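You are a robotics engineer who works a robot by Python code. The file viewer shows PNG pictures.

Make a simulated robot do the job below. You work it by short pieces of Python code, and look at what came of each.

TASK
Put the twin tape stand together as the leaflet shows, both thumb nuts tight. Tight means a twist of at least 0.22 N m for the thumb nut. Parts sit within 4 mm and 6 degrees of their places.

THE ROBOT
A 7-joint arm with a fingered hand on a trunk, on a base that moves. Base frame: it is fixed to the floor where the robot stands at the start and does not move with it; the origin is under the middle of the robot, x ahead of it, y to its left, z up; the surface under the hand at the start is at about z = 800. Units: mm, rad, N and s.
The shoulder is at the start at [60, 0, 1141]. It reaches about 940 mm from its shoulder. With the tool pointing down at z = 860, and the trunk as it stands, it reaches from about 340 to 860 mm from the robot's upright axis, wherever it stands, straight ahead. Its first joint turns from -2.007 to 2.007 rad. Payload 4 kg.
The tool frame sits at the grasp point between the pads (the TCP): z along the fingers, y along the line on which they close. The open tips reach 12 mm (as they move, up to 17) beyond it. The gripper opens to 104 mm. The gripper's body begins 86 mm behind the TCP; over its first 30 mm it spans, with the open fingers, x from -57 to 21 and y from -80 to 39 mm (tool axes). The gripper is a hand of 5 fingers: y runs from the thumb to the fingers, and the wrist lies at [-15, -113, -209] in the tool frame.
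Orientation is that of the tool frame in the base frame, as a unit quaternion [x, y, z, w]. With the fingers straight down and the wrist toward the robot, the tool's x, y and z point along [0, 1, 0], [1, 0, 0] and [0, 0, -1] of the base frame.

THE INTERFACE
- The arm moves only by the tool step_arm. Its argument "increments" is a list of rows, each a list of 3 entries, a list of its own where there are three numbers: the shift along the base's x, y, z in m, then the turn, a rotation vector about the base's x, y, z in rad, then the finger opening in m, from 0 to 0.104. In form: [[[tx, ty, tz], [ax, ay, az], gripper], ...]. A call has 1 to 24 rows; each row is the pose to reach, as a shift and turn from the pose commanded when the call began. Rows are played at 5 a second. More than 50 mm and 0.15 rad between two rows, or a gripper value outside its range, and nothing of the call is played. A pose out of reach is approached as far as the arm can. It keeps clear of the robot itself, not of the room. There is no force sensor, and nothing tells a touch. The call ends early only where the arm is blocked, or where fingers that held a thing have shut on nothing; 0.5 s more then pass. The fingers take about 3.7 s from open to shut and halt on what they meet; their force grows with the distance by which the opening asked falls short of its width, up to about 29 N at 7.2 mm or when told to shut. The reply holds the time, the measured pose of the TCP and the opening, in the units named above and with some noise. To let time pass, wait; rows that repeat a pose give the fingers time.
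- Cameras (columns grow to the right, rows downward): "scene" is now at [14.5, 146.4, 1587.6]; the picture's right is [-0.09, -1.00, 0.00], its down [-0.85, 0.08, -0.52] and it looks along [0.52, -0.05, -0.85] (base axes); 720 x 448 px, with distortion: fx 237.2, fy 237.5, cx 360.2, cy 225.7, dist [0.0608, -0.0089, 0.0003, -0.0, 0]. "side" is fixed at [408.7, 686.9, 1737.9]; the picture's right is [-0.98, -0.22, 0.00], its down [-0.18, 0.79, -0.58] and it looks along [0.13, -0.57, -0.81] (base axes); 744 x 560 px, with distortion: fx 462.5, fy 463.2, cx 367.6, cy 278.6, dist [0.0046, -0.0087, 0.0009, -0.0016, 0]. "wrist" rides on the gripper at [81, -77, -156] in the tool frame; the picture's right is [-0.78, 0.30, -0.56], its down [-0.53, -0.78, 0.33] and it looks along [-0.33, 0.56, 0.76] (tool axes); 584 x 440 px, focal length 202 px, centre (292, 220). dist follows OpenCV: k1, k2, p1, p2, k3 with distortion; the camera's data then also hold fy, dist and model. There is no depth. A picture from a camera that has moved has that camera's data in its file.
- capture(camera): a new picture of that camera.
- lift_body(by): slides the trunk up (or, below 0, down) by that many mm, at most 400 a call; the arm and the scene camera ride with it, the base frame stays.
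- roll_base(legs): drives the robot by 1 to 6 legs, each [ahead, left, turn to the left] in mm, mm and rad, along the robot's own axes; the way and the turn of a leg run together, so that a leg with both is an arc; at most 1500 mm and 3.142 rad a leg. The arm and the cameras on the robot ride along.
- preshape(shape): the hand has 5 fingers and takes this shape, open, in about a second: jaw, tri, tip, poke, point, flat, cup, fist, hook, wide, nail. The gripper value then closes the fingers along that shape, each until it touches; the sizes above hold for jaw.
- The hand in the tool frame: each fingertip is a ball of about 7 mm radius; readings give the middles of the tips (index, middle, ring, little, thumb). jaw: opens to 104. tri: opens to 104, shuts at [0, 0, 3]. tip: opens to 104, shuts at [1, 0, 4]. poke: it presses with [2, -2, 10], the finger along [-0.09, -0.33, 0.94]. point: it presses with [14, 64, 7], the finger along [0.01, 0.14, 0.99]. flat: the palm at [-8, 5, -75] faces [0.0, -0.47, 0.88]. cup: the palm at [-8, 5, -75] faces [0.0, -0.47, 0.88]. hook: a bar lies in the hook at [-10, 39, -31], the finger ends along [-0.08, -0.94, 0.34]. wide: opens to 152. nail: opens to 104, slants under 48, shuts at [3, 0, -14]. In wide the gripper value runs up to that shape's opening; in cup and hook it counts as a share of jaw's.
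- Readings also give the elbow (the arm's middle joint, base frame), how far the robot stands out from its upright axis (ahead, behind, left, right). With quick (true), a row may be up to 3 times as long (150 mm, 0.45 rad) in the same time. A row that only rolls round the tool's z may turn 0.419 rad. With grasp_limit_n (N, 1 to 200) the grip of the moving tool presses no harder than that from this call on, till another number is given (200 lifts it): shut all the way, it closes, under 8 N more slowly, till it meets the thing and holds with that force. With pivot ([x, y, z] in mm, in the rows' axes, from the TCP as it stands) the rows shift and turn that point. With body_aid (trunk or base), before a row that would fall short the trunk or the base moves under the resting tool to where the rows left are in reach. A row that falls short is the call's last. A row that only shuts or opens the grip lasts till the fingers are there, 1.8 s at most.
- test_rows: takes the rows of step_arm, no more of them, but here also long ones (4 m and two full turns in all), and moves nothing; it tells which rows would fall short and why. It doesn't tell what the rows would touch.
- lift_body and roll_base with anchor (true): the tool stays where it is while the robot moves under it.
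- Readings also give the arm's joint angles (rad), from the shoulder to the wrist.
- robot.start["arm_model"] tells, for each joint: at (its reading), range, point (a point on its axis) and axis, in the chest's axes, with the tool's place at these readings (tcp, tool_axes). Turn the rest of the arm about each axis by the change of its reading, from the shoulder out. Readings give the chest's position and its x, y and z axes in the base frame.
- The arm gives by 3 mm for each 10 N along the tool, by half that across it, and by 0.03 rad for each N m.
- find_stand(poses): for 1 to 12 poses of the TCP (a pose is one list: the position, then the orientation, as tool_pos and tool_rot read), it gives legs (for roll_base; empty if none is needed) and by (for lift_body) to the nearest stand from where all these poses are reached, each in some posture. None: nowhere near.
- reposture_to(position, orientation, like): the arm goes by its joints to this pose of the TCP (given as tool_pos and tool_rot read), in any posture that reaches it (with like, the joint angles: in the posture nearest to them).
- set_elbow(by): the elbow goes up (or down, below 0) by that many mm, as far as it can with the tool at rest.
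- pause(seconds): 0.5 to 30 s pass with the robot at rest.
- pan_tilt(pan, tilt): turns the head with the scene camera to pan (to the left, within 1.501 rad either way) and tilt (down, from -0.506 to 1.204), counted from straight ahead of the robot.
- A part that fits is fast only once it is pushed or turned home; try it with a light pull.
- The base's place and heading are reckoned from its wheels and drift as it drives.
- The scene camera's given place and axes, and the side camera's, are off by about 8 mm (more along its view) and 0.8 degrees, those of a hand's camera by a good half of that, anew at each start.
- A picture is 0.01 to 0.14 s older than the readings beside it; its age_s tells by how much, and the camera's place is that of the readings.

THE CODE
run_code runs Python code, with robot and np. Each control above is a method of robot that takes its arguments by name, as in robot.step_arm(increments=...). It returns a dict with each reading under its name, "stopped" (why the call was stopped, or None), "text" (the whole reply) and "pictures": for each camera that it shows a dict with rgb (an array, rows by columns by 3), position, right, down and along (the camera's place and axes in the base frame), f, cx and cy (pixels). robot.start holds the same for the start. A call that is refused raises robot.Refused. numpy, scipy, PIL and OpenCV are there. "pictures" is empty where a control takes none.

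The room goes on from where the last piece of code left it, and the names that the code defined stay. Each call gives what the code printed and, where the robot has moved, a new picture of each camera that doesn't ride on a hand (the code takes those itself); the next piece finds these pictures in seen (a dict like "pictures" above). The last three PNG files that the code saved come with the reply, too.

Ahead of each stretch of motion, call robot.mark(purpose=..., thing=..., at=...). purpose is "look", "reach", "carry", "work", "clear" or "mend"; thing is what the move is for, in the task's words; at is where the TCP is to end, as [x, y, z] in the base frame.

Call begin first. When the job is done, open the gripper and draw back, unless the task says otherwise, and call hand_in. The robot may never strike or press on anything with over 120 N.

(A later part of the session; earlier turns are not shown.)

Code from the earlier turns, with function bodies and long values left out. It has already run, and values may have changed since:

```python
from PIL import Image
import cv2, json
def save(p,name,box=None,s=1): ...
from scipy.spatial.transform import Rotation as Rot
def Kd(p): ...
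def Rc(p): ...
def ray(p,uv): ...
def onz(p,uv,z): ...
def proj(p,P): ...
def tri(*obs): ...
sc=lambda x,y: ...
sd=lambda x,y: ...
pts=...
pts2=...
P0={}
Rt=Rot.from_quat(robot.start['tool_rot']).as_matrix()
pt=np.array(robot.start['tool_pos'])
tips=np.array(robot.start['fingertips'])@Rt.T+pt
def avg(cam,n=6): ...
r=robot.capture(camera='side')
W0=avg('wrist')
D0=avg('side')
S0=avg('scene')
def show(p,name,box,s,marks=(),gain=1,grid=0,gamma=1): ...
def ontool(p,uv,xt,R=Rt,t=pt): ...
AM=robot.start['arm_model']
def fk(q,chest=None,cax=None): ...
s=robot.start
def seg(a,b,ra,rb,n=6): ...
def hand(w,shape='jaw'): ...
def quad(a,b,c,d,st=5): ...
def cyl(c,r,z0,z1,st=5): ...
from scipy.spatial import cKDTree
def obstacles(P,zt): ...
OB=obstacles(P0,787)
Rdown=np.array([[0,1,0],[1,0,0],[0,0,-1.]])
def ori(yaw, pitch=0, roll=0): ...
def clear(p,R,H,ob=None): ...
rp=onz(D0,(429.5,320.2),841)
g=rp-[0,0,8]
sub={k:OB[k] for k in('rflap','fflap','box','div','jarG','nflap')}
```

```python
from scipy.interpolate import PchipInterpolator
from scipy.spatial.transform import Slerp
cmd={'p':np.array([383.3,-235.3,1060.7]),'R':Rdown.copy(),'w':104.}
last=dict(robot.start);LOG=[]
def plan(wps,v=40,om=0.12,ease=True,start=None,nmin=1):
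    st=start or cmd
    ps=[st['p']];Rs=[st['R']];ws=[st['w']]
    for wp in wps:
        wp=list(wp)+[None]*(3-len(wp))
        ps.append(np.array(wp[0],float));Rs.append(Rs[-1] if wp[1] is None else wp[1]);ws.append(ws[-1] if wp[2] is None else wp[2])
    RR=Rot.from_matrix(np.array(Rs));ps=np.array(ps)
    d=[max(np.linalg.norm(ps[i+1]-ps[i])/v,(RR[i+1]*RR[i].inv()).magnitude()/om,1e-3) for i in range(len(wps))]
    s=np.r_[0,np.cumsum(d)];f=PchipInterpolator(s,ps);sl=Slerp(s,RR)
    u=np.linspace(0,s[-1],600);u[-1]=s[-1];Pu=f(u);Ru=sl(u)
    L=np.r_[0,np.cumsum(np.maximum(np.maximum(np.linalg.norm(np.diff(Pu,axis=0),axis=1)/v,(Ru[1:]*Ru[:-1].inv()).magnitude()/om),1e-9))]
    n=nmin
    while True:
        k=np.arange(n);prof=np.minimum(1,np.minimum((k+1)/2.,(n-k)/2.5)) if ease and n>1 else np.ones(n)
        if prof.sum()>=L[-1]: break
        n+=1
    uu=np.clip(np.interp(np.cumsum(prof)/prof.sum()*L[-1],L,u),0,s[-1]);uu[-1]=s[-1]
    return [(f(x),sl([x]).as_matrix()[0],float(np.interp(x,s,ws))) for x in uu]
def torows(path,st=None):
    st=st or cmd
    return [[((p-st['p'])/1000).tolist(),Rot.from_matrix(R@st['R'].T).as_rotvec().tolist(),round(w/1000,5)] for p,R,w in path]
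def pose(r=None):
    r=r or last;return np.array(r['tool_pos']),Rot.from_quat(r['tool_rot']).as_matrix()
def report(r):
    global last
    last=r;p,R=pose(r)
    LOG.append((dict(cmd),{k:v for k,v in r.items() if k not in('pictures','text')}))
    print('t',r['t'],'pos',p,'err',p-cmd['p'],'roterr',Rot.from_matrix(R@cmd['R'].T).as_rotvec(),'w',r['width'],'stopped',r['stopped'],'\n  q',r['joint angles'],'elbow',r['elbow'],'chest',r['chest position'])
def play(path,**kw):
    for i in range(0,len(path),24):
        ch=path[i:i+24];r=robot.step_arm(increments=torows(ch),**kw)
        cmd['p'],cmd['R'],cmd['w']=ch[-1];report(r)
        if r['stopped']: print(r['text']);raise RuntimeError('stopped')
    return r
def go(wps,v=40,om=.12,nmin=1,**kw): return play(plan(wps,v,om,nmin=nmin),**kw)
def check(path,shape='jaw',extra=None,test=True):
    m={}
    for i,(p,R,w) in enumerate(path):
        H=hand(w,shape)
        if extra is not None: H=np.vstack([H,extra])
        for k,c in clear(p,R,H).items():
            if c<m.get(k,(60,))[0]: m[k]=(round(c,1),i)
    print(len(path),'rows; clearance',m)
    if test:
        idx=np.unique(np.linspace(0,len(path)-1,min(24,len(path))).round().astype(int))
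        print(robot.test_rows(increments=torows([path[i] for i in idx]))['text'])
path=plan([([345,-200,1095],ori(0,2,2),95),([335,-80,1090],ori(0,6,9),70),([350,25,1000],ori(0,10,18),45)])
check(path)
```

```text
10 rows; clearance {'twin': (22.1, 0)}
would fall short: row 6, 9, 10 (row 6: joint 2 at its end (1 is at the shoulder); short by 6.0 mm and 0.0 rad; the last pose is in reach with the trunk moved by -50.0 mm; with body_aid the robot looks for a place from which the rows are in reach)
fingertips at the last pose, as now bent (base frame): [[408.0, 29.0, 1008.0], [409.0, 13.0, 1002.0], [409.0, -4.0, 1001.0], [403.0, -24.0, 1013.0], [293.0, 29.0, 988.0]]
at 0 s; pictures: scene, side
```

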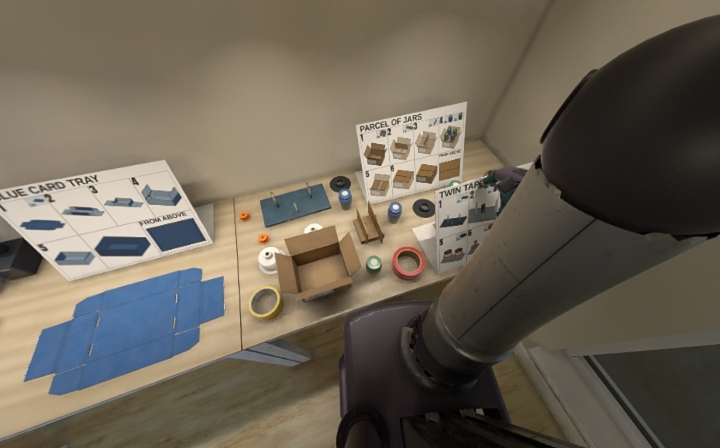

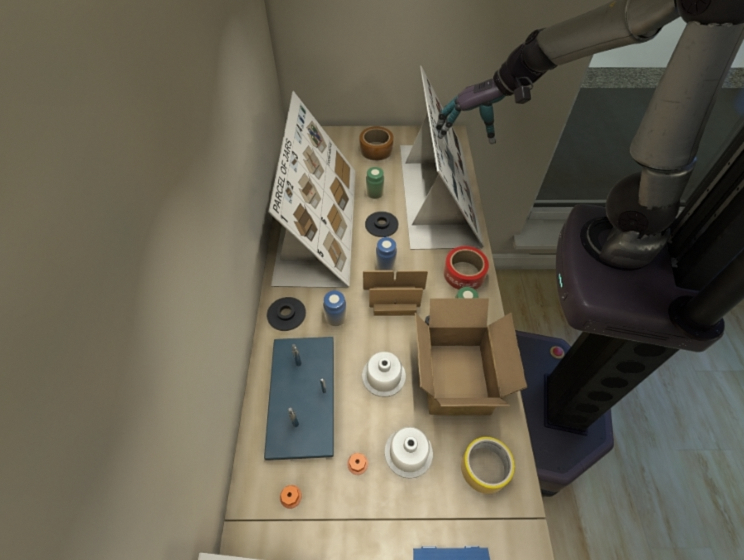

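```python
path=plan([([375,-205,1100],ori(8,1,2),95),([385,-70,1105],ori(40,5,11),70),([440,105,975],ori(80,10,22),45)])
check(path)
path2=plan([([375,-205,1100],ori(8,1,2),95),([385,-70,1105],ori(40,5,11),70),([440,105,975],ori(80,10,22),45),(g,ori(88,10,25),36)])
check(path2)
```

```text
14 rows; clearance {'twin': (16.3, 0), 'rflap': (58.6, 13)}
every row is in reach
fingertips at the last pose, as now bent (base frame): [[448.0, 163.0, 983.0], [463.0, 161.0, 976.0], [480.0, 157.0, 973.0], [500.0, 149.0, 985.0], [426.0, 49.0, 963.0]]
18 rows; clearance {'twin': (16.2, 0), 'rflap': (11.4, 17), 'fflap': (15.2, 17), 'div': (9.3, 17), 'box': (9.5, 17), 'jarG': (50.4, 17)}
every row is in reach
fingertips at the last pose, as now bent (base frame): [[390.0, 200.0, 841.0], [405.0, 201.0, 834.0], [422.0, 200.0, 830.0], [443.0, 194.0, 840.0], [383.0, 85.0, 821.0]]
at 0 s; pictures: scene, side
```

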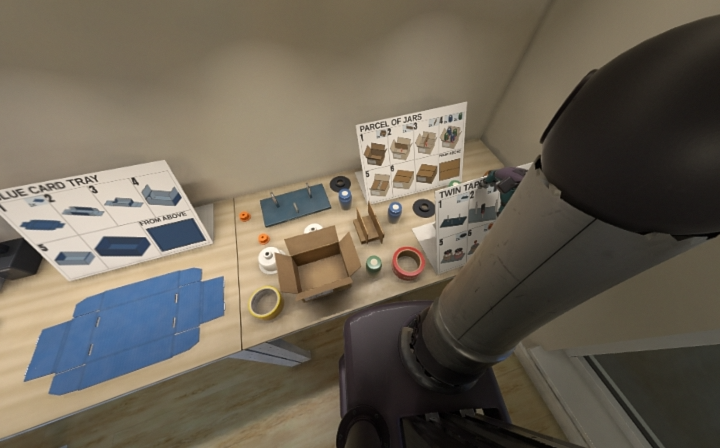

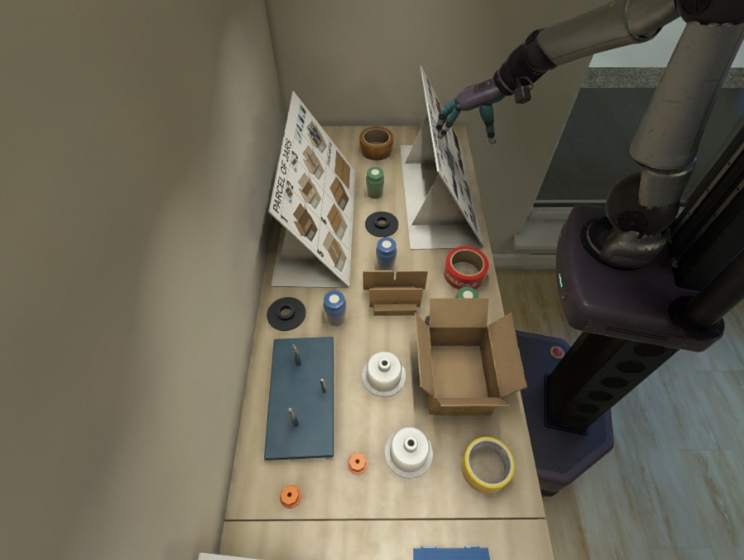

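```python
VIEWS={'S0':S0,'D0':D0,'W0':W0}
W0['tp'],W0['tR']=pose(robot.start);W0['tips']=np.array(robot.start['fingertips'])
def wshot(name,n=6):
    p=avg('wrist',n);p['tp'],p['tR']=pose();p['tips']=np.array(last['fingertips']);p['cmd']=dict(cmd);VIEWS[name]=p;return p
robot.mark(purpose='reach',thing='guide roller',at=[390,142,835])
r=play(path)
print(r['text'])
W1=wshot('W1');S1=VIEWS['S1']=avg('scene');D1=VIEWS['D1']=avg('side')
show(W1,'a.png',(0,0,584,440),2,grid=20,gamma=.7)
```

```text
t 4.3 pos [442.4 106.8 975.1] err [2.4 1.8 0.1] roterr [0.002 0.004 0.004] w 45.3 stopped None 
  q [0.044, 0.682, -0.105, 1.778, -2.173, -1.255, 1.176] elbow [279.4, -10.7, 1413.6] chest [2.1, 1.0, 1140.1]
t: 4.3
tool_pos: [442.4, 106.8, 975.1]
tool_rot: [0.1, 0.972, 0.102, -0.184]
width: 45.3
shape: jaw
fingertips: [[5.4, 30.0, 3.5], [-11.0, 30.0, 4.3], [-26.8, 30.1, -0.2], [-42.8, 33.0, -11.7], [0.2, -29.7, 2.9]]
joint angles: [0.044, 0.682, -0.105, 1.778, -2.173, -1.255, 1.176]
elbow: [279.4, -10.7, 1413.6]
joints allow a turn about the tool's z of: [1.571, -4.712]
trunk travel left (down, up): [-721.0, 269.0]
robot x, y, heading: [-1.7, -1.5, -0.004]
stands out: [558.0, 276.0, 276.0, 276.0]
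chest position: [2.1, 1.0, 1140.1]
chest axes: [[1.0, 0.0, -0.0016], [0.0, 1.0, -0.0006], [0.0016, 0.0006, 1.0]]
head pan, tilt: [-0.089, 1.023]
at 4 s; pictures: scene, side, a.png
```

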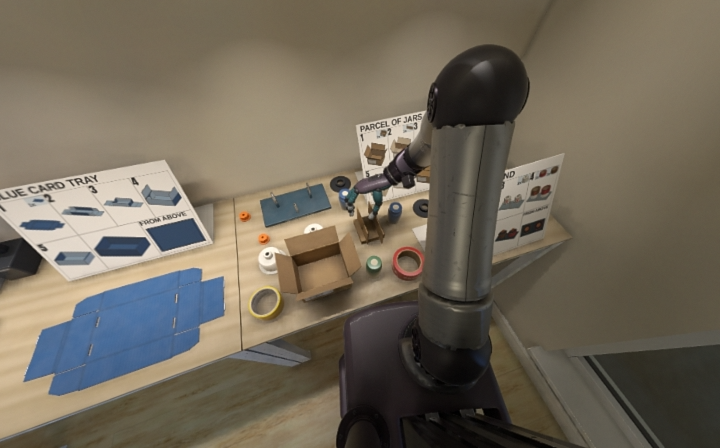

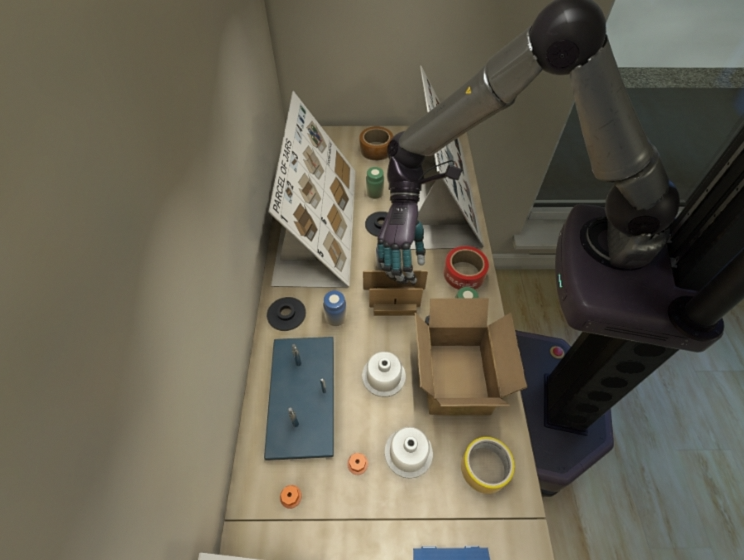

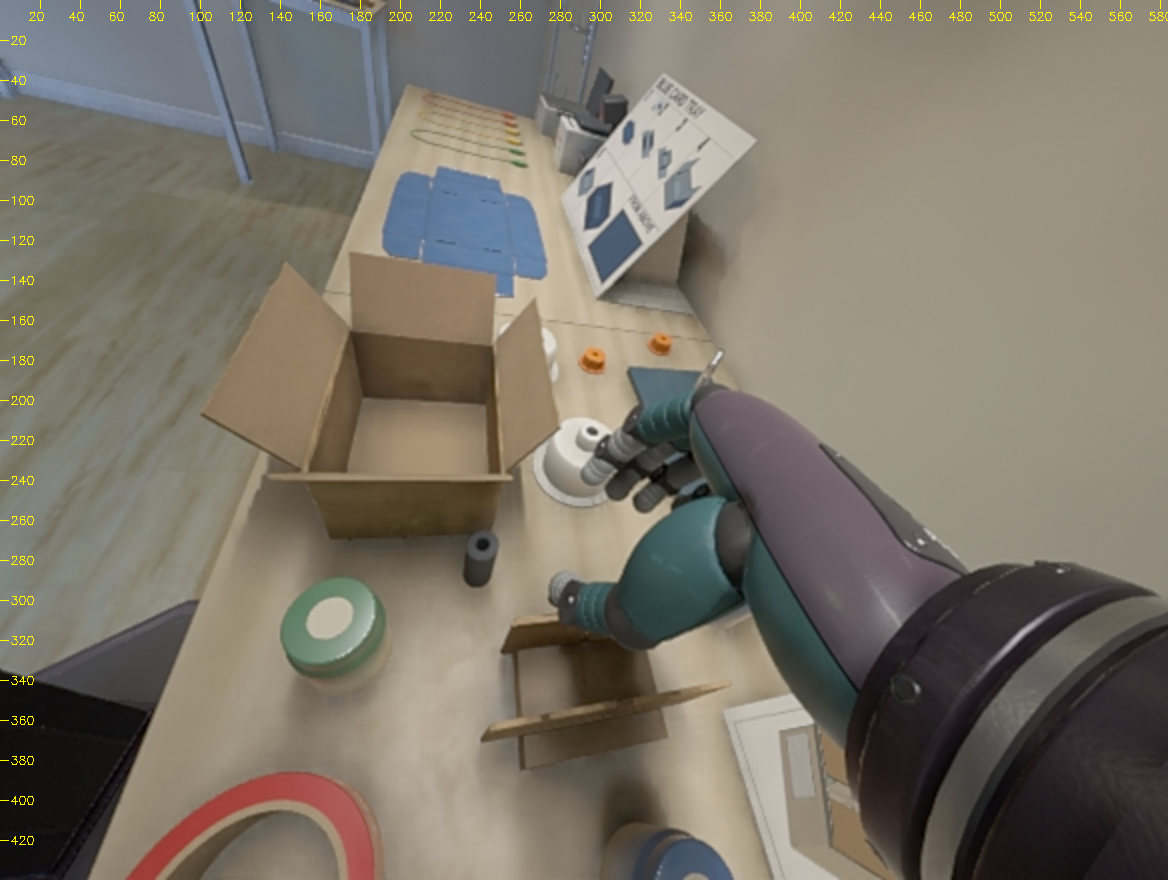

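```python
show(S1,'a.png',(485,145,575,260),9,gamma=.8)
show(W1,'b.png',(90,115,290,275),6,grid=10,gamma=.7)
show(W1,'c.png',(200,150,380,390),5,grid=10,gamma=.7,marks=[proj(W1,W1['tips']@W1['tR'].T+W1['tp'])])
```

```text
at 4 s; pictures: a.png, b.png, c.png
```

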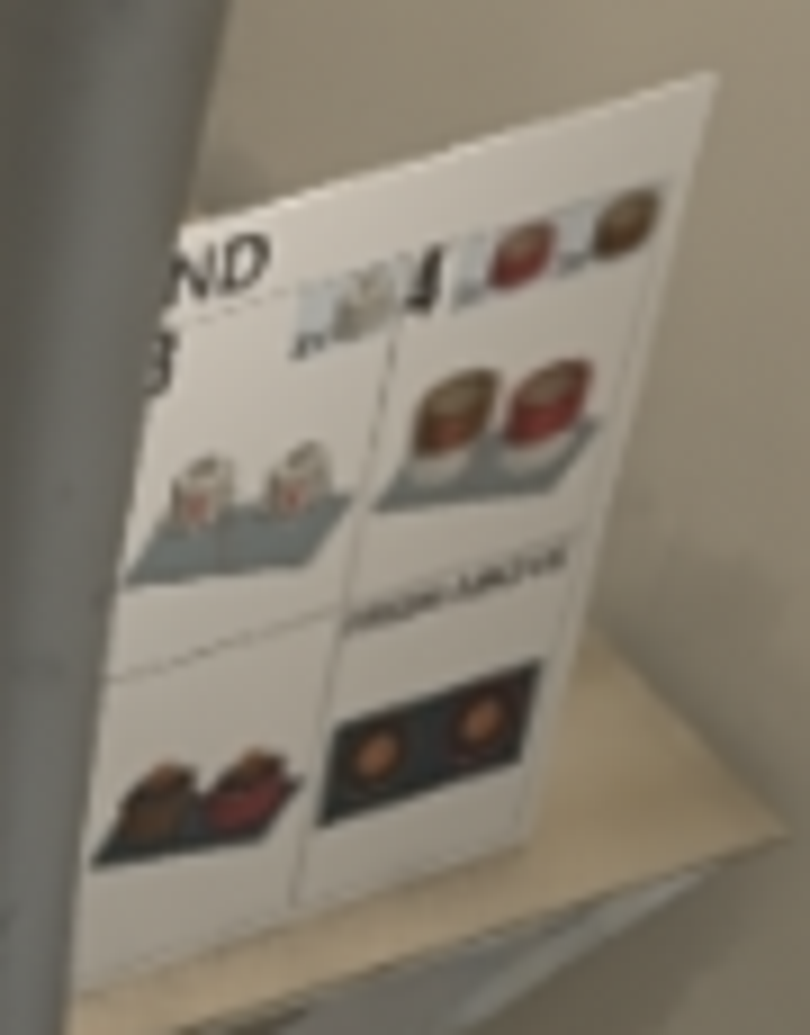

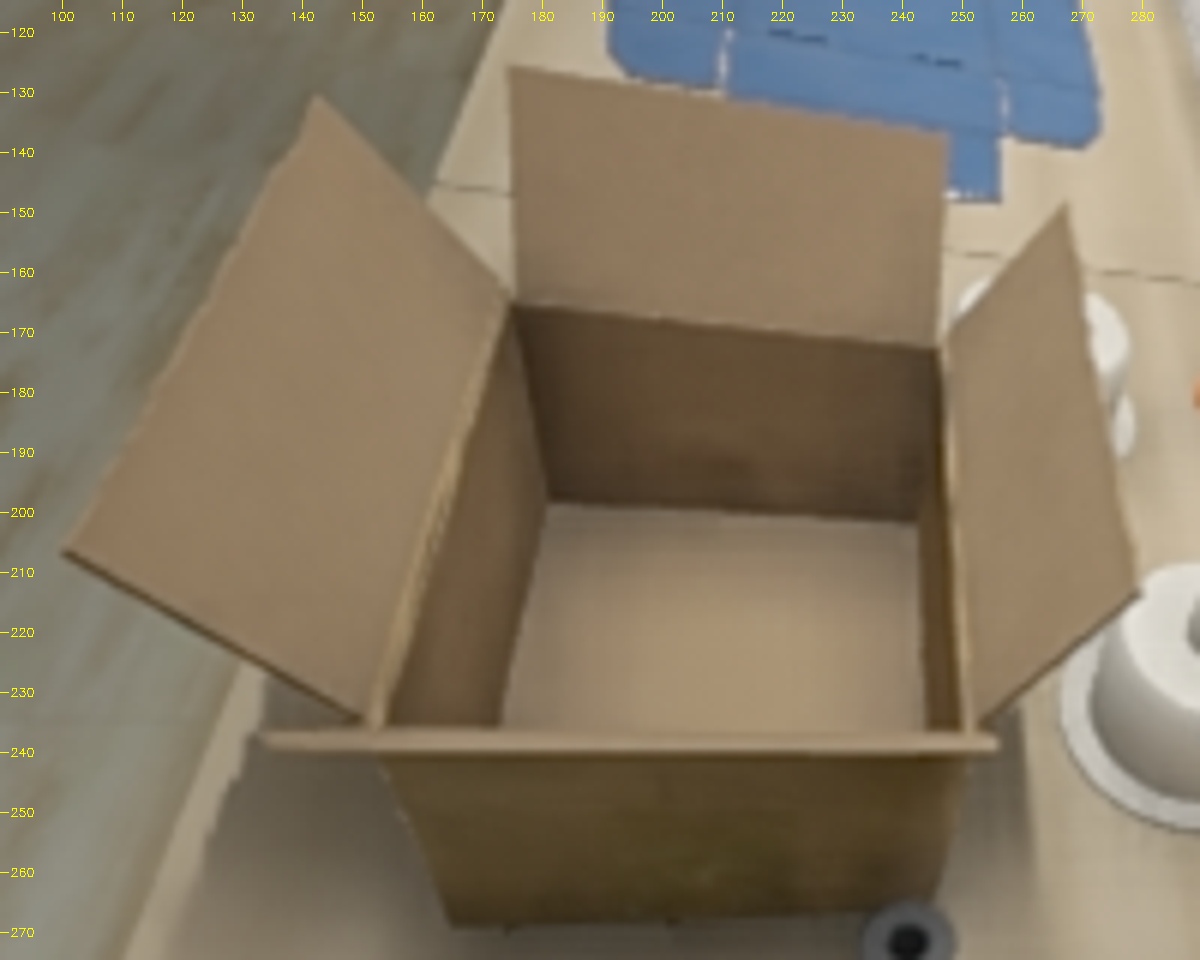

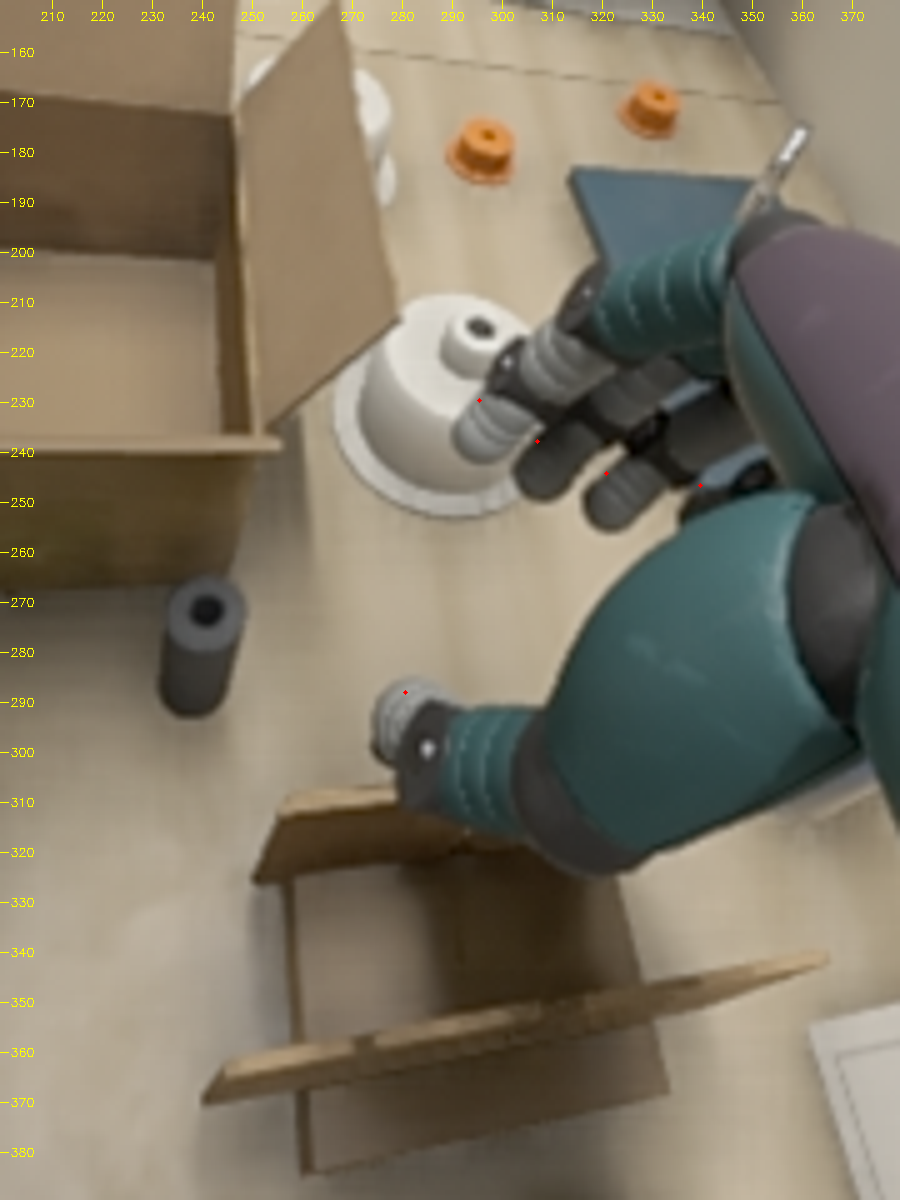

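```python
show(D0,'a.png',(250,330,450,520),6,grid=10,gamma=.9)
show(D0,'b.png',(350,230,540,430),6,grid=10,gamma=.9)
show(S0,'c.png',(230,165,440,325),6,grid=10,gamma=.9)
```

```text
at 4 s; pictures: a.png, b.png, c.png
```

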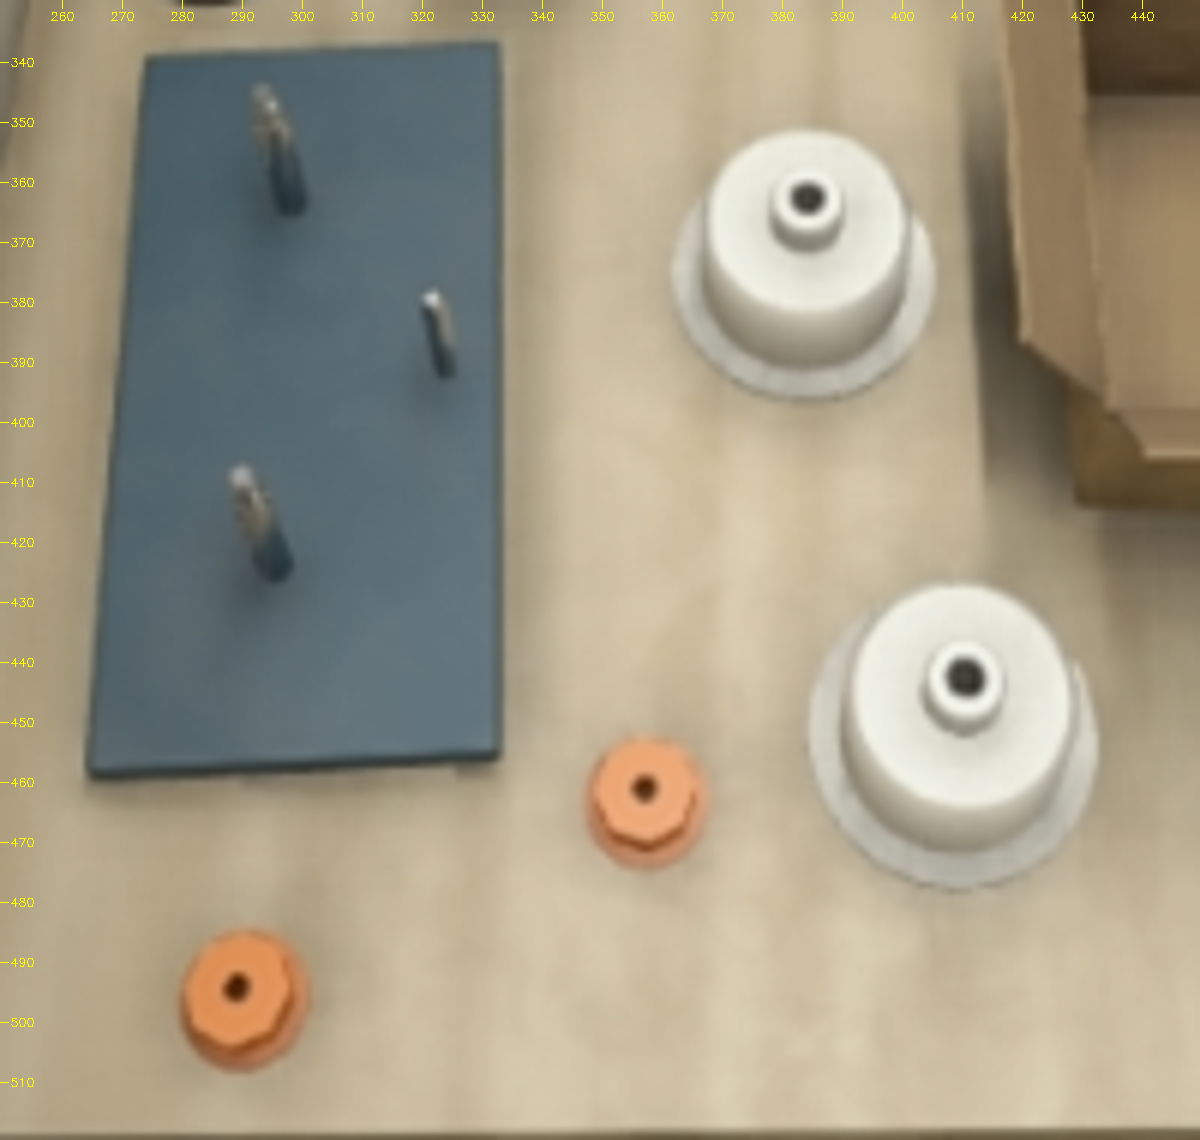

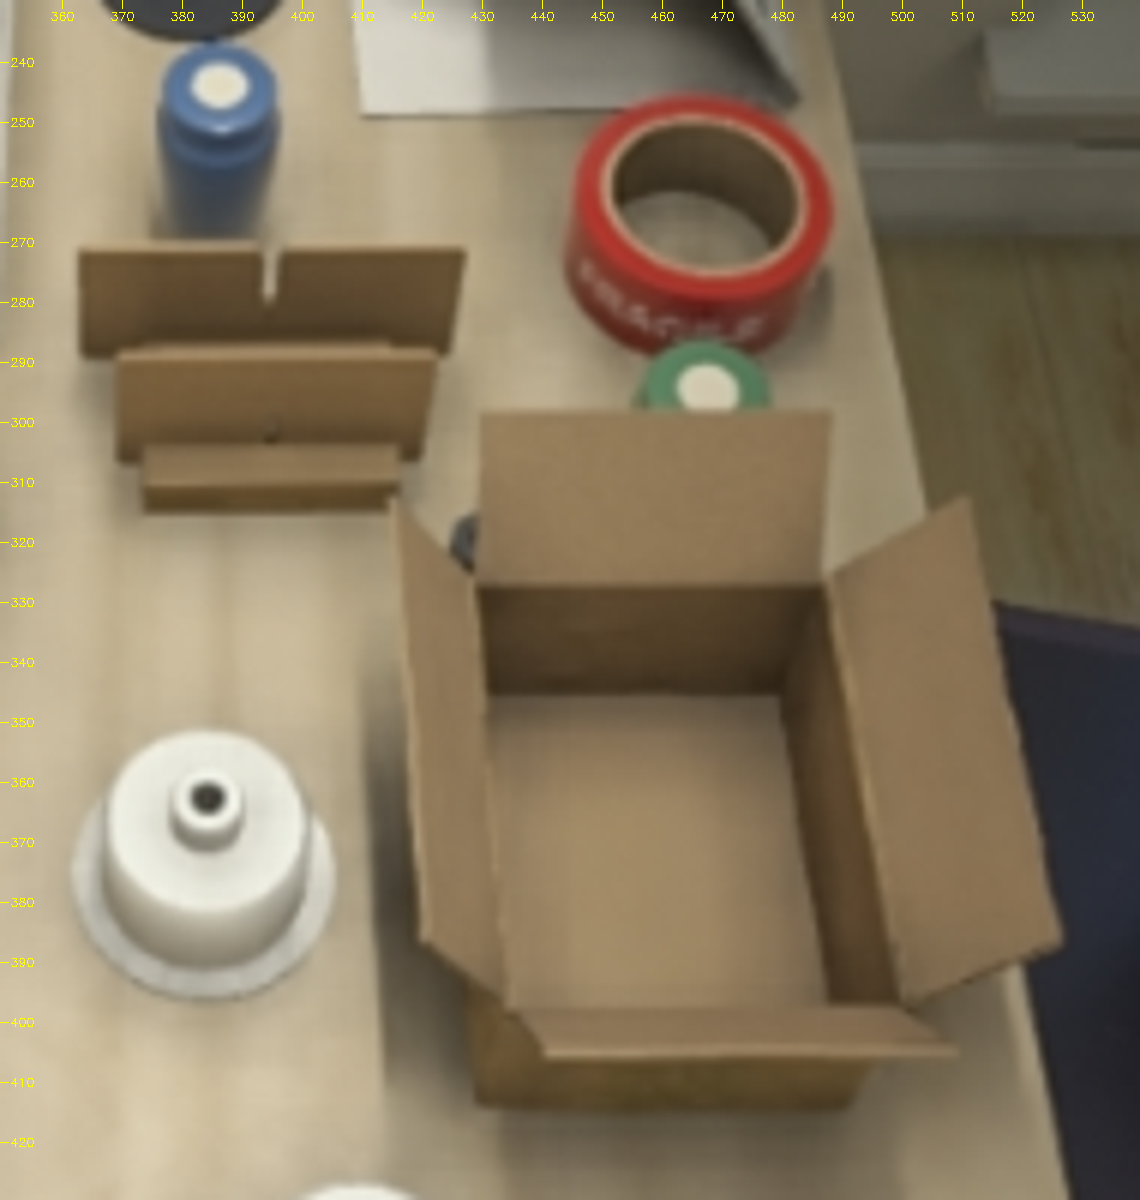

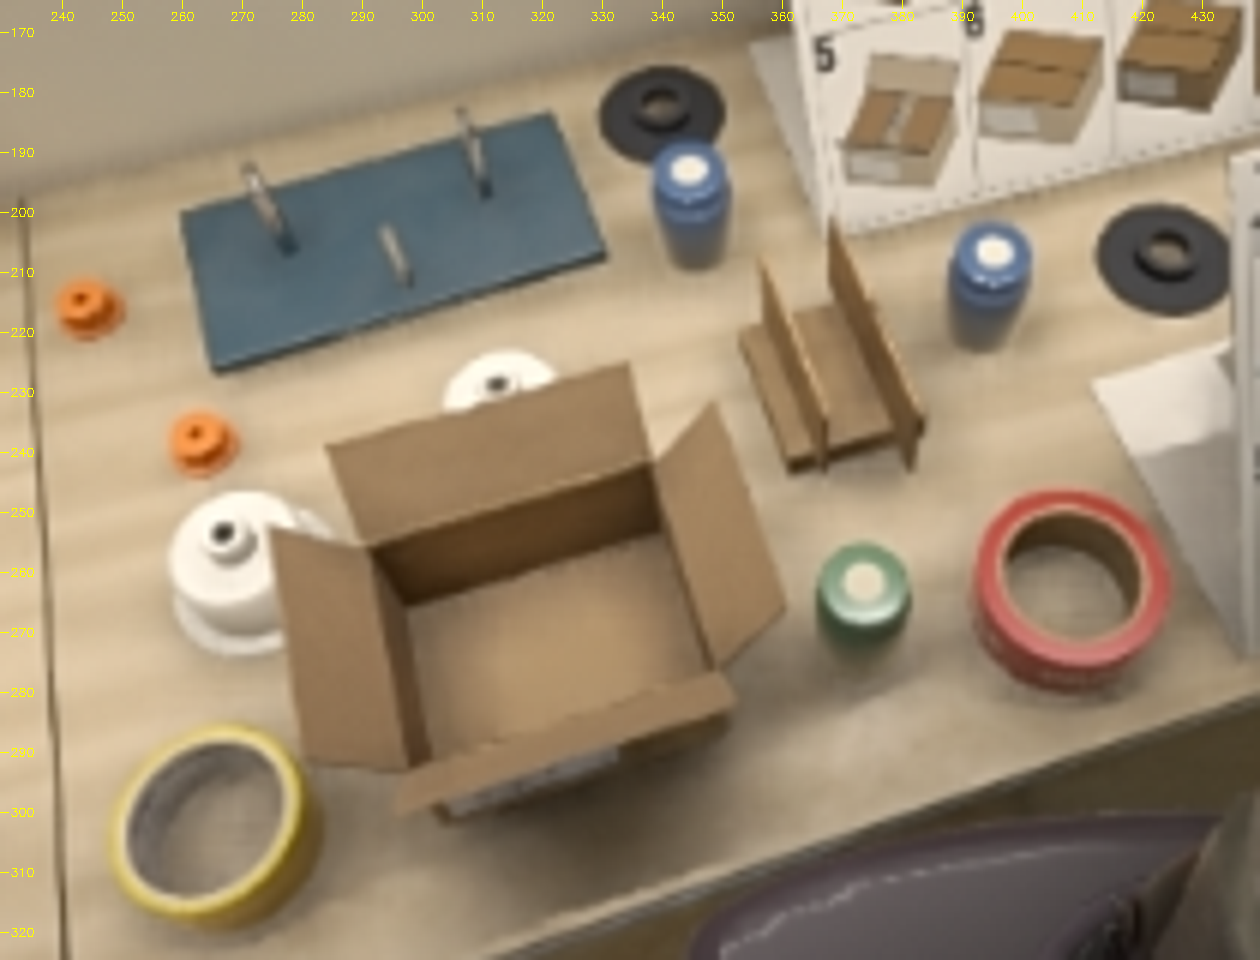

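```python
from scipy.optimize import least_squares
OBS=[];TIPOBS=[]
def add(view,x0,y0,s,d,sig=.5):
    for k,(X,Y) in d.items():
        uv=(x0+(X+.5)/s-.5,y0+(Y+.5)/s-.5)
        (TIPOBS if isinstance(k,int) else OBS).append((view,k,uv,sig))
add('W1',90,115,6,dict(lflapNear=(510,66),lflapFar=(949,135),nflapL=(317,94),nflapR=(63,552),farflapL=(1066,203),farflapR=(1141,592),rflapNear=(264,742),rflapFar=(998,745),rimFL=(940,348)),.7)
add('W1',200,150,5,dict(nut1=(658,97),nut2=(487,135),hub2=(480,327),roller=(206,610)),.3)
add('W1',200,150,5,dict(plateFL=(573,169),postLtop=(802,130),div1near=(283,805),div2near=(215,1082),div2far=(826,958),parcelBL=(809,1025)),.7)
add('W1',0,0,2,dict(jarG=(329,617)),.5)
add('W1',200,150,5,{0:(481,435),1:(543,472),2:(611,504)},1.5)
add('W0',240,170,5,{0:(323,230),1:(375,268),2:(441,298),4:(146,822)},1.5)
add('D0',420,30,7,{4:(508,777),0:(143,740)},1)
add('D0',250,330,6,dict(plateFR=(499,42),plateBR=(146,58),plateBL=(87,769),plateFL=(500,749),postRtop=(262,94),postRbot=(291,203),pintop=(430,298),pinbot=(445,370),postLtop=(241,475),postLbot=(277,566)),.4)
add('D0',250,330,6,dict(hub2=(808,198),hub1=(965,677),nut2=(644,788),nut1=(236,987)),.2)
add('D0',350,230,6,dict(jarB2=(220,85),jarG=(708,389),red=(704,196)),.25)
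add('D0',350,230,6,dict(div2far=(78,246),div2near=(467,248),div1far=(115,355),div1near=(437,354),rflapFar=(481,412),rflapNear=(831,412),farflapR=(391,498),farflapL=(423,939),nflapR=(968,496),nflapL=(1062,942),lflapFar=(545,1054),lflapNear=(958,1052),rimFR=(477,585),roller=(480,541),twinfootL=(362,115)),.5)
add('D0',250,190,5,dict(disc2=(659,153),disc1=(180,601),jarB1=(420,545)),.25)
add('D0',250,190,5,dict(parcelBL=(496,483),parcelTL=(93,106)),.6)
add('S0',230,165,6,dict(nut1=(80,299),nut2=(195,433),hub1=(223,533),hub2=(497,384),disc1=(662,102),disc2=(1166,249),jarB1=(688,169),jarB2=(993,251),jarG=(863,581),red=(1072,576)),.25)
add('S0',230,165,6,dict(plateBL=(180,213),plateBR=(551,113),plateFR=(606,254),plateFL=(213,370),postLtop=(249,168),postLbot=(288,245),postRtop=(462,110),postRbot=(485,191),pintop=(386,230),pinbot=(406,283),farflapL=(326,446),farflapR=(628,362),rflapFar=(715,402),rflapNear=(786,607),lflapFar=(270,528),lflapNear=(302,762),nflapL=(393,811),nflapR=(736,708),rimFL=(371,547),rimFR=(654,463),div1far=(761,258),div1near=(823,421),div2far=(833,219),div2near=(922,421),twinfootL=(1092,381)),.5)
add('W0',0,0,5,dict(jarB1=(460,246),jarB2=(827,749),disc1=(676,277)),.3)
add('W0',0,0,5,dict(plateFR=(291,294),plateBR=(486,130),div1far=(393,418),div1near=(92,686),div2far=(619,493),div2near=(320,832),parcelBL=(714,607),twinTL=(957,680),postRbot=(177,60)),.7)
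add('W0',0,0,2,dict(twinBL=(253,638),parcelTR=(761,216)),.8)
for k in('twinTL','twinBL','parcelTR','rimNR','rimNL','tblBack'):
    OBS.append(('S0',k,pts2[k][0],.8));OBS.append(('D0',k,pts2[k][1],.8))
OBS.append(('S0','parcelTL',pts2['parcelTL'][0],.8))
SAMEZ=[('jarB1','jarB2'),('jarB1','jarG'),('nut1','nut2'),('hub1','hub2'),('disc1','disc2'),('plateFL','plateFR'),('plateFL','plateBR'),('plateFL','plateBL'),('postLtop','postRtop'),('postLbot','plateFL'),('postRbot','plateFL'),('pinbot','plateFL'),('parcelTL','parcelTR')]
SAMEXY=[('postLtop','postLbot'),('postRtop','postRbot'),('pintop','pinbot')]
CAL={c:np.zeros(7) for c in 'WDS'};DV={}
def cam(name,CAL_=None,DV_=None):
    p=VIEWS[name];x=(CAL_ or CAL)[name[0]];R=Rot.from_matrix(Rc(p)).as_matrix()
    dv=(DV if DV_ is None else DV_).get(name,np.zeros(6))
    R2=Rot.from_rotvec(dv[3:]/1000).as_matrix()@R@Rot.from_rotvec(x[3:6]/1000).as_matrix()
    q=dict(p);q.update(position=p['position']+R@x[:3]+dv[:3],right=R2[:,0],down=R2[:,1],along=R2[:,2],f=p['f']*(1+x[6]/1000),fy=p.get('fy',p['f'])*(1+x[6]/1000),cx=p['cx']-.5,cy=p['cy']-.5)
    return q
P=dict(P0);P['roller']=rp
def BA(verbose=True,fs=4):
    global CAL,DV,PSD
    names=sorted({o[1] for o in OBS});vs=sorted({o[0] for o in OBS+TIPOBS});wv=[v for v in vs if v[0]=='W']
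    for n in names:
        if n not in P: P[n]=tri(*[(cam(o[0]),o[2]) for o in OBS if o[1]==n])[0]
    ix={n:i for i,n in enumerate(names)};n0=21+6*len(wv)
    G={v:([ix[o[1]] for o in OBS if o[0]==v],np.array([o[2] for o in OBS if o[0]==v]),np.array([o[3] for o in OBS if o[0]==v])) for v in vs}
    def un(x): return {c:x[7*i:7*i+7] for i,c in enumerate('WDS')},{v:x[21+6*i:27+6*i] for i,v in enumerate(wv)},x[n0:].reshape(-1,3)
    def res(x):
        C,D,X=un(x);cs={v:cam(v,C,D) for v in vs};r=[]
        for v in vs:
            if len(G[v][0]): r.append(((proj(cs[v],X[G[v][0]])-G[v][1])/G[v][2][:,None]).ravel())
        for v,k,uv,sg in TIPOBS:
            w_=VIEWS['W'+v[1:]];r.append((proj(cs[v],w_['tR']@w_['tips'][k]+w_['tp'])[0]-uv)/sg)
        r.append([(X[ix[a],2]-X[ix[b],2])/.2 for a,b in SAMEZ if a in ix and b in ix])
        for a,b in SAMEXY:
            if a in ix and b in ix: r.append((X[ix[a],:2]-X[ix[b],:2])/.1)
        r+=[C['W']/[5,5,6,8,8,8,fs],C['D']/[8,8,12,14,14,14,fs],C['S']/[8,8,12,14,14,14,fs]]+[D[v]/[.4,.4,.4,1,1,1] for v in wv]
        return np.concatenate(r)
    x0=np.concatenate([CAL[c] for c in 'WDS']+[DV.get(v,np.zeros(6)) for v in wv]+[P[n] for n in names])
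    s=least_squares(res,x0,loss='soft_l1',f_scale=2)
    CAL,DV,X=un(s.x);sdv=np.sqrt(np.diag(np.linalg.pinv(s.jac.T@s.jac)));PSD={n:sdv[n0+3*i:n0+3*i+3] for n,i in ix.items()}
    for n in names: P[n]=X[ix[n]]
    print('rms',np.sqrt(np.mean(s.fun**2)),CAL,'sdW',sdv[:7])
    for v,k,uv,sg in OBS:
        e=proj(cam(v),P[k])[0]-uv
        if np.abs(e).max()/sg>2.2: print('out',v,k,e)
    if verbose:
        for v,k,uv,sg in TIPOBS:
            w_=VIEWS['W'+v[1:]];print('tip',v,k,proj(cam(v),w_['tR']@w_['tips'][k]+w_['tp'])[0]-uv)
        for n in names: print(n,P[n].round(1),PSD[n].round(1))
BA()
```

```text
rms 0.5504487611370499 {'W': array([-1.843, -5.006, -5.245, 12.522, -7.582, -9.011, -2.215]), 'D': array([-0.723,  3.704, -1.673,  7.426, -2.339,  3.558, -0.3  ]), 'S': array([-1.997, -2.069,  9.616, 13.213, -1.521,  9.099,  2.094])} sdW [0.831 0.994 1.538 3.312 2.788 2.089 3.537]
tip W1 0 [ 1.855 -0.576]
tip W1 1 [0.636 0.111]
tip W1 2 [ 0.468 -0.026]
tip W0 0 [-0.913  0.789]
tip W0 1 [-0.688  0.111]
tip W0 2 [-0.804  0.663]
tip W0 4 [ 0.036 -3.525]
tip D0 4 [-0.456  0.015]
tip D0 0 [1.054 0.183]
disc1 [724.8 171.  817.7] [3.1 2.5 3.6]
disc2 [ 563.1 -155.9  817.7] [2.2 1.6 3.6]
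div1far [536.9 114.4 881.4] [1.9 1.8 3.2]
div1near [420.8  87.7 880.5] [1.  1.4 3.2]
div2far [562.2  68.2 882.2] [2.  1.5 3.2]
div2near [415.8  33.7 880.3] [1.  1.  3.2]
farflapL [391.2 346.  947.5] [1.3 3.2 2.6]
farflapR [426.2 194.1 947.1] [1.1 2.2 2.6]
hub1 [390.1 423.  866.2] [1.3 3.8 3.1]
hub2 [469.6 275.9 866.2] [1.3 2.8 3.1]
jarB1 [609.4 154.5 879.3] [2.2 2.1 3. ]
jarB2 [526.3 -26.4 879.3] [1.7 1.  3. ]
jarG [319.8  79.2 879.3] [0.8 1.1 3. ]
lflapFar [350.7 371.7 944. ] [1.4 3.4 2.7]
lflapNear [232.4 345.1 944.2] [1.7 3.1 2.6]
nflapL [204.2 304.  946.7] [1.8 2.7 2.6]
nflapR [237.7 151.1 944.7] [1.4 1.6 2.6]
nut1 [590.6 548.6 820.1] [2.3 5.1 3.5]
nut2 [482.6 465.  820.2] [1.6 4.3 3.5]
parcelBL [600.   66.  806.1] [2.4 1.7 3.9]
parcelTL [ 748.5   96.6 1066.4] [3.7 2.5 2.6]
parcelTR [ 830.9 -315.6 1066.4] [4.9 2.8 2.6]
pinbot [583.6 343.3 815.7] [2.1 3.5 3.6]
pintop [583.6 343.3 875.9] [2.1 3.5 3.6]
plateBL [658.5 497.  815.7] [2.8 4.8 3.6]
plateBR [726.1 249.3 815.7] [3.2 3.1 3.6]
plateFL [531.3 462.1 815.7] [1.9 4.4 3.6]
plateFR [599.2 213.8 815.7] [2.2 2.6 3.6]
postLbot [619.7 421.5 815.7] [2.3 4.1 3.6]
postLtop [619.7 421.5 899.3] [2.3 4.1 3. ]
postRbot [654.8 294.7 815.8] [2.6 3.2 3.6]
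postRtop [654.8 294.7 899.3] [2.6 3.2 3. ]
red [326.7 -39.1 845.9] [0.9 1.3 3.6]
rflapFar [401.7 150.  941.6] [1.  1.8 2.7]
rflapNear [283.6 123.3 941.4] [1.1 1.5 2.7]
rimFL [360.4 336.  891.1] [1.5 3.5 3.5]
rimFR [392.6 187.1 891.3] [1.3 2.5 4.1]
rimNL [240.1 307.6 886.8] [2.1 3.2 4.8]
rimNR [273.5 159.2 890.2] [1.9 2.8 5.1]
roller [391.9 147.9 855.4] [0.9 1.8 3.4]
tblBack [693.9 611.9 800.3] [3.7 5.8 6.2]
twinBL [ 286.8 -135.8  807.4] [1.1 1.3 4.7]
twinTL [ 433.4  -98.3 1065.5] [1.5 0.8 2.2]
twinfootL [473.4 -88.7 801.9] [1.9 2.7 5.1]
at 4 s; pictures: none, as the robot has not moved
```

```python
OB=obstacles(P,801)
c=cam('W1')
for n,XY,xt in[('iPIP',(588,293),16),('iDIP',(508,361),14),('tIP',(427,747),8),('tMCP',(560,800),11)]:
    print(n,ontool(c,(200+XY[0]/5-.4,150+XY[1]/5-.4),xt,W1['tR'],W1['tp']))
def circ(c,r,n=(0,0,1),m=48):
    n=np.array(n,float);n/=np.linalg.norm(n);a=np.cross(n,[.3,1,.1]);a/=np.linalg.norm(a);b=np.cross(n,a);t=np.linspace(0,2*np.pi,m,endpoint=False)[:,None]
    return np.array(c)+r*(a*np.cos(t)+b*np.sin(t))
def handoutline(c,p,R,w,shape='jaw'):
    H=hand(w,shape);X=H[:,:3]@R.T+p;m=np.zeros((c['rgb'].shape[0]*4,c['rgb'].shape[1]*4),np.uint8)
    for x,r in zip(X,H[:,3]):
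        if (x-c['position'])@c['along']>r+20: cv2.fillPoly(m,[np.round((proj(c,circ(x,r,x-c['position']))+.5)*4-.5).astype(np.int32)],1)
    return (np.vstack([k[:,0] for k in cv2.findContours(m,cv2.RETR_LIST,cv2.CHAIN_APPROX_NONE)[0]])[::3]+.5)/4-.5
show(D1,'a.png',(350,120,480,300),5,[handoutline(cam('D1'),W1['tp'],W1['tR'],45)],gamma=.6)
show(S1,'b.png',(330,130,440,235),8,[handoutline(cam('S1'),W1['tp'],W1['tR'],45)],gamma=.6)
show(W1,'c.png',(220,170,420,340),5,[handoutline(cam('W1'),W1['tp'],W1['tR'],45),proj(c,circ(P['roller'],10)),proj(c,circ(P['roller']-[0,0,54],10))],gamma=.6)
sub={k:OB[k] for k in('rflap','fflap','box','div','jarG')}
H=hand(36);res=[]
for yaw in range(50,126,5):
    for pi in range(-10,41,5):
        for ro in range(-20,41,5):
            R=ori(yaw,pi,ro);c_=clear(P['roller']-[0,0,11]-R@[-2.5,0,3.5],R,H,sub);k=min(c_,key=c_.get);res.append((round(c_[k],1),yaw,pi,ro,k))
for pi in range(-10,41,5): print(pi,[max(r for r in res if r[2]==pi and r[3]==ro)[:2] for ro in range(-20,41,5)])
```

```text
iPIP [ 16.     41.362 -35.677]
iDIP [ 14.     37.424 -10.276]
tIP [  8.    -38.452 -17.024]
tMCP [ 11.    -47.483 -56.709]
-10 [(-7.8, 95), (-8.6, 100), (-8.1, 110), (-7.7, 125), (-7.8, 85), (-6.9, 55), (-6.0, 60), (-1.4, 50), (6.1, 50), (8.7, 50), (8.8, 50), (7.3, 55), (5.3, 65)]
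-5 [(-8.3, 80), (-7.6, 80), (-7.6, 85), (-7.4, 70), (-7.7, 95), (-7.3, 90), (-7.9, 95), (-2.2, 50), (5.6, 50), (9.6, 50), (9.8, 50), (8.2, 55), (5.2, 70)]
0 [(-9.2, 70), (-8.5, 65), (-8.4, 70), (-8.5, 110), (-8.3, 105), (-7.7, 90), (-8.1, 95), (-4.7, 50), (3.7, 50), (10.4, 50), (10.8, 50), (7.7, 60), (5.4, 75)]
5 [(-10.2, 55), (-8.9, 55), (-9.7, 65), (-10.8, 50), (-10.8, 50), (-11.5, 85), (-9.2, 50), (-2.9, 50), (4.7, 50), (11.4, 50), (10.1, 55), (7.5, 65), (5.1, 85)]
10 [(-10.2, 120), (-10.7, 100), (-9.5, 100), (-9.0, 100), (-9.1, 105), (-8.2, 105), (-8.3, 105), (-5.2, 50), (3.2, 50), (11.4, 50), (9.5, 55), (7.3, 70), (5.0, 100)]
15 [(-10.2, 120), (-11.2, 125), (-11.4, 125), (-11.9, 125), (-9.8, 65), (-12.3, 125), (-8.4, 50), (-3.3, 50), (3.5, 50), (10.6, 55), (10.2, 60), (7.1, 75), (2.1, 105)]
20 [(-7.0, 125), (-6.9, 95), (-6.4, 100), (-4.8, 110), (-5.1, 105), (-4.8, 110), (-4.6, 65), (0.8, 50), (7.2, 50), (11.1, 60), (10.3, 65), (4.9, 100), (-0.3, 120)]
25 [(-1.5, 90), (-0.4, 95), (0.9, 95), (1.3, 100), (1.4, 100), (1.7, 105), (1.9, 90), (5.6, 60), (11.5, 55), (10.8, 65), (5.3, 65), (0.8, 105), (-4.4, 125)]
30 [(2.2, 85), (3.0, 90), (3.7, 90), (4.5, 90), (5.7, 90), (7.7, 90), (8.4, 75), (11.1, 60), (12.5, 60), (6.5, 60), (-0.3, 115), (-3.9, 110), (-8.2, 100)]
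35 [(4.9, 85), (5.7, 90), (6.7, 80), (7.8, 80), (8.6, 75), (9.5, 70), (11.0, 65), (11.7, 65), (9.2, 60), (3.1, 60), (-3.5, 60), (-7.1, 50), (-6.1, 50)]
40 [(7.8, 90), (8.8, 90), (9.6, 100), (10.0, 95), (9.7, 75), (8.9, 70), (9.3, 70), (8.4, 65), (5.7, 60), (-0.6, 60), (-6.1, 60), (-7.1, 50), (-7.7, 55)]
at 4 s; pictures: a.png, b.png, c.png
```

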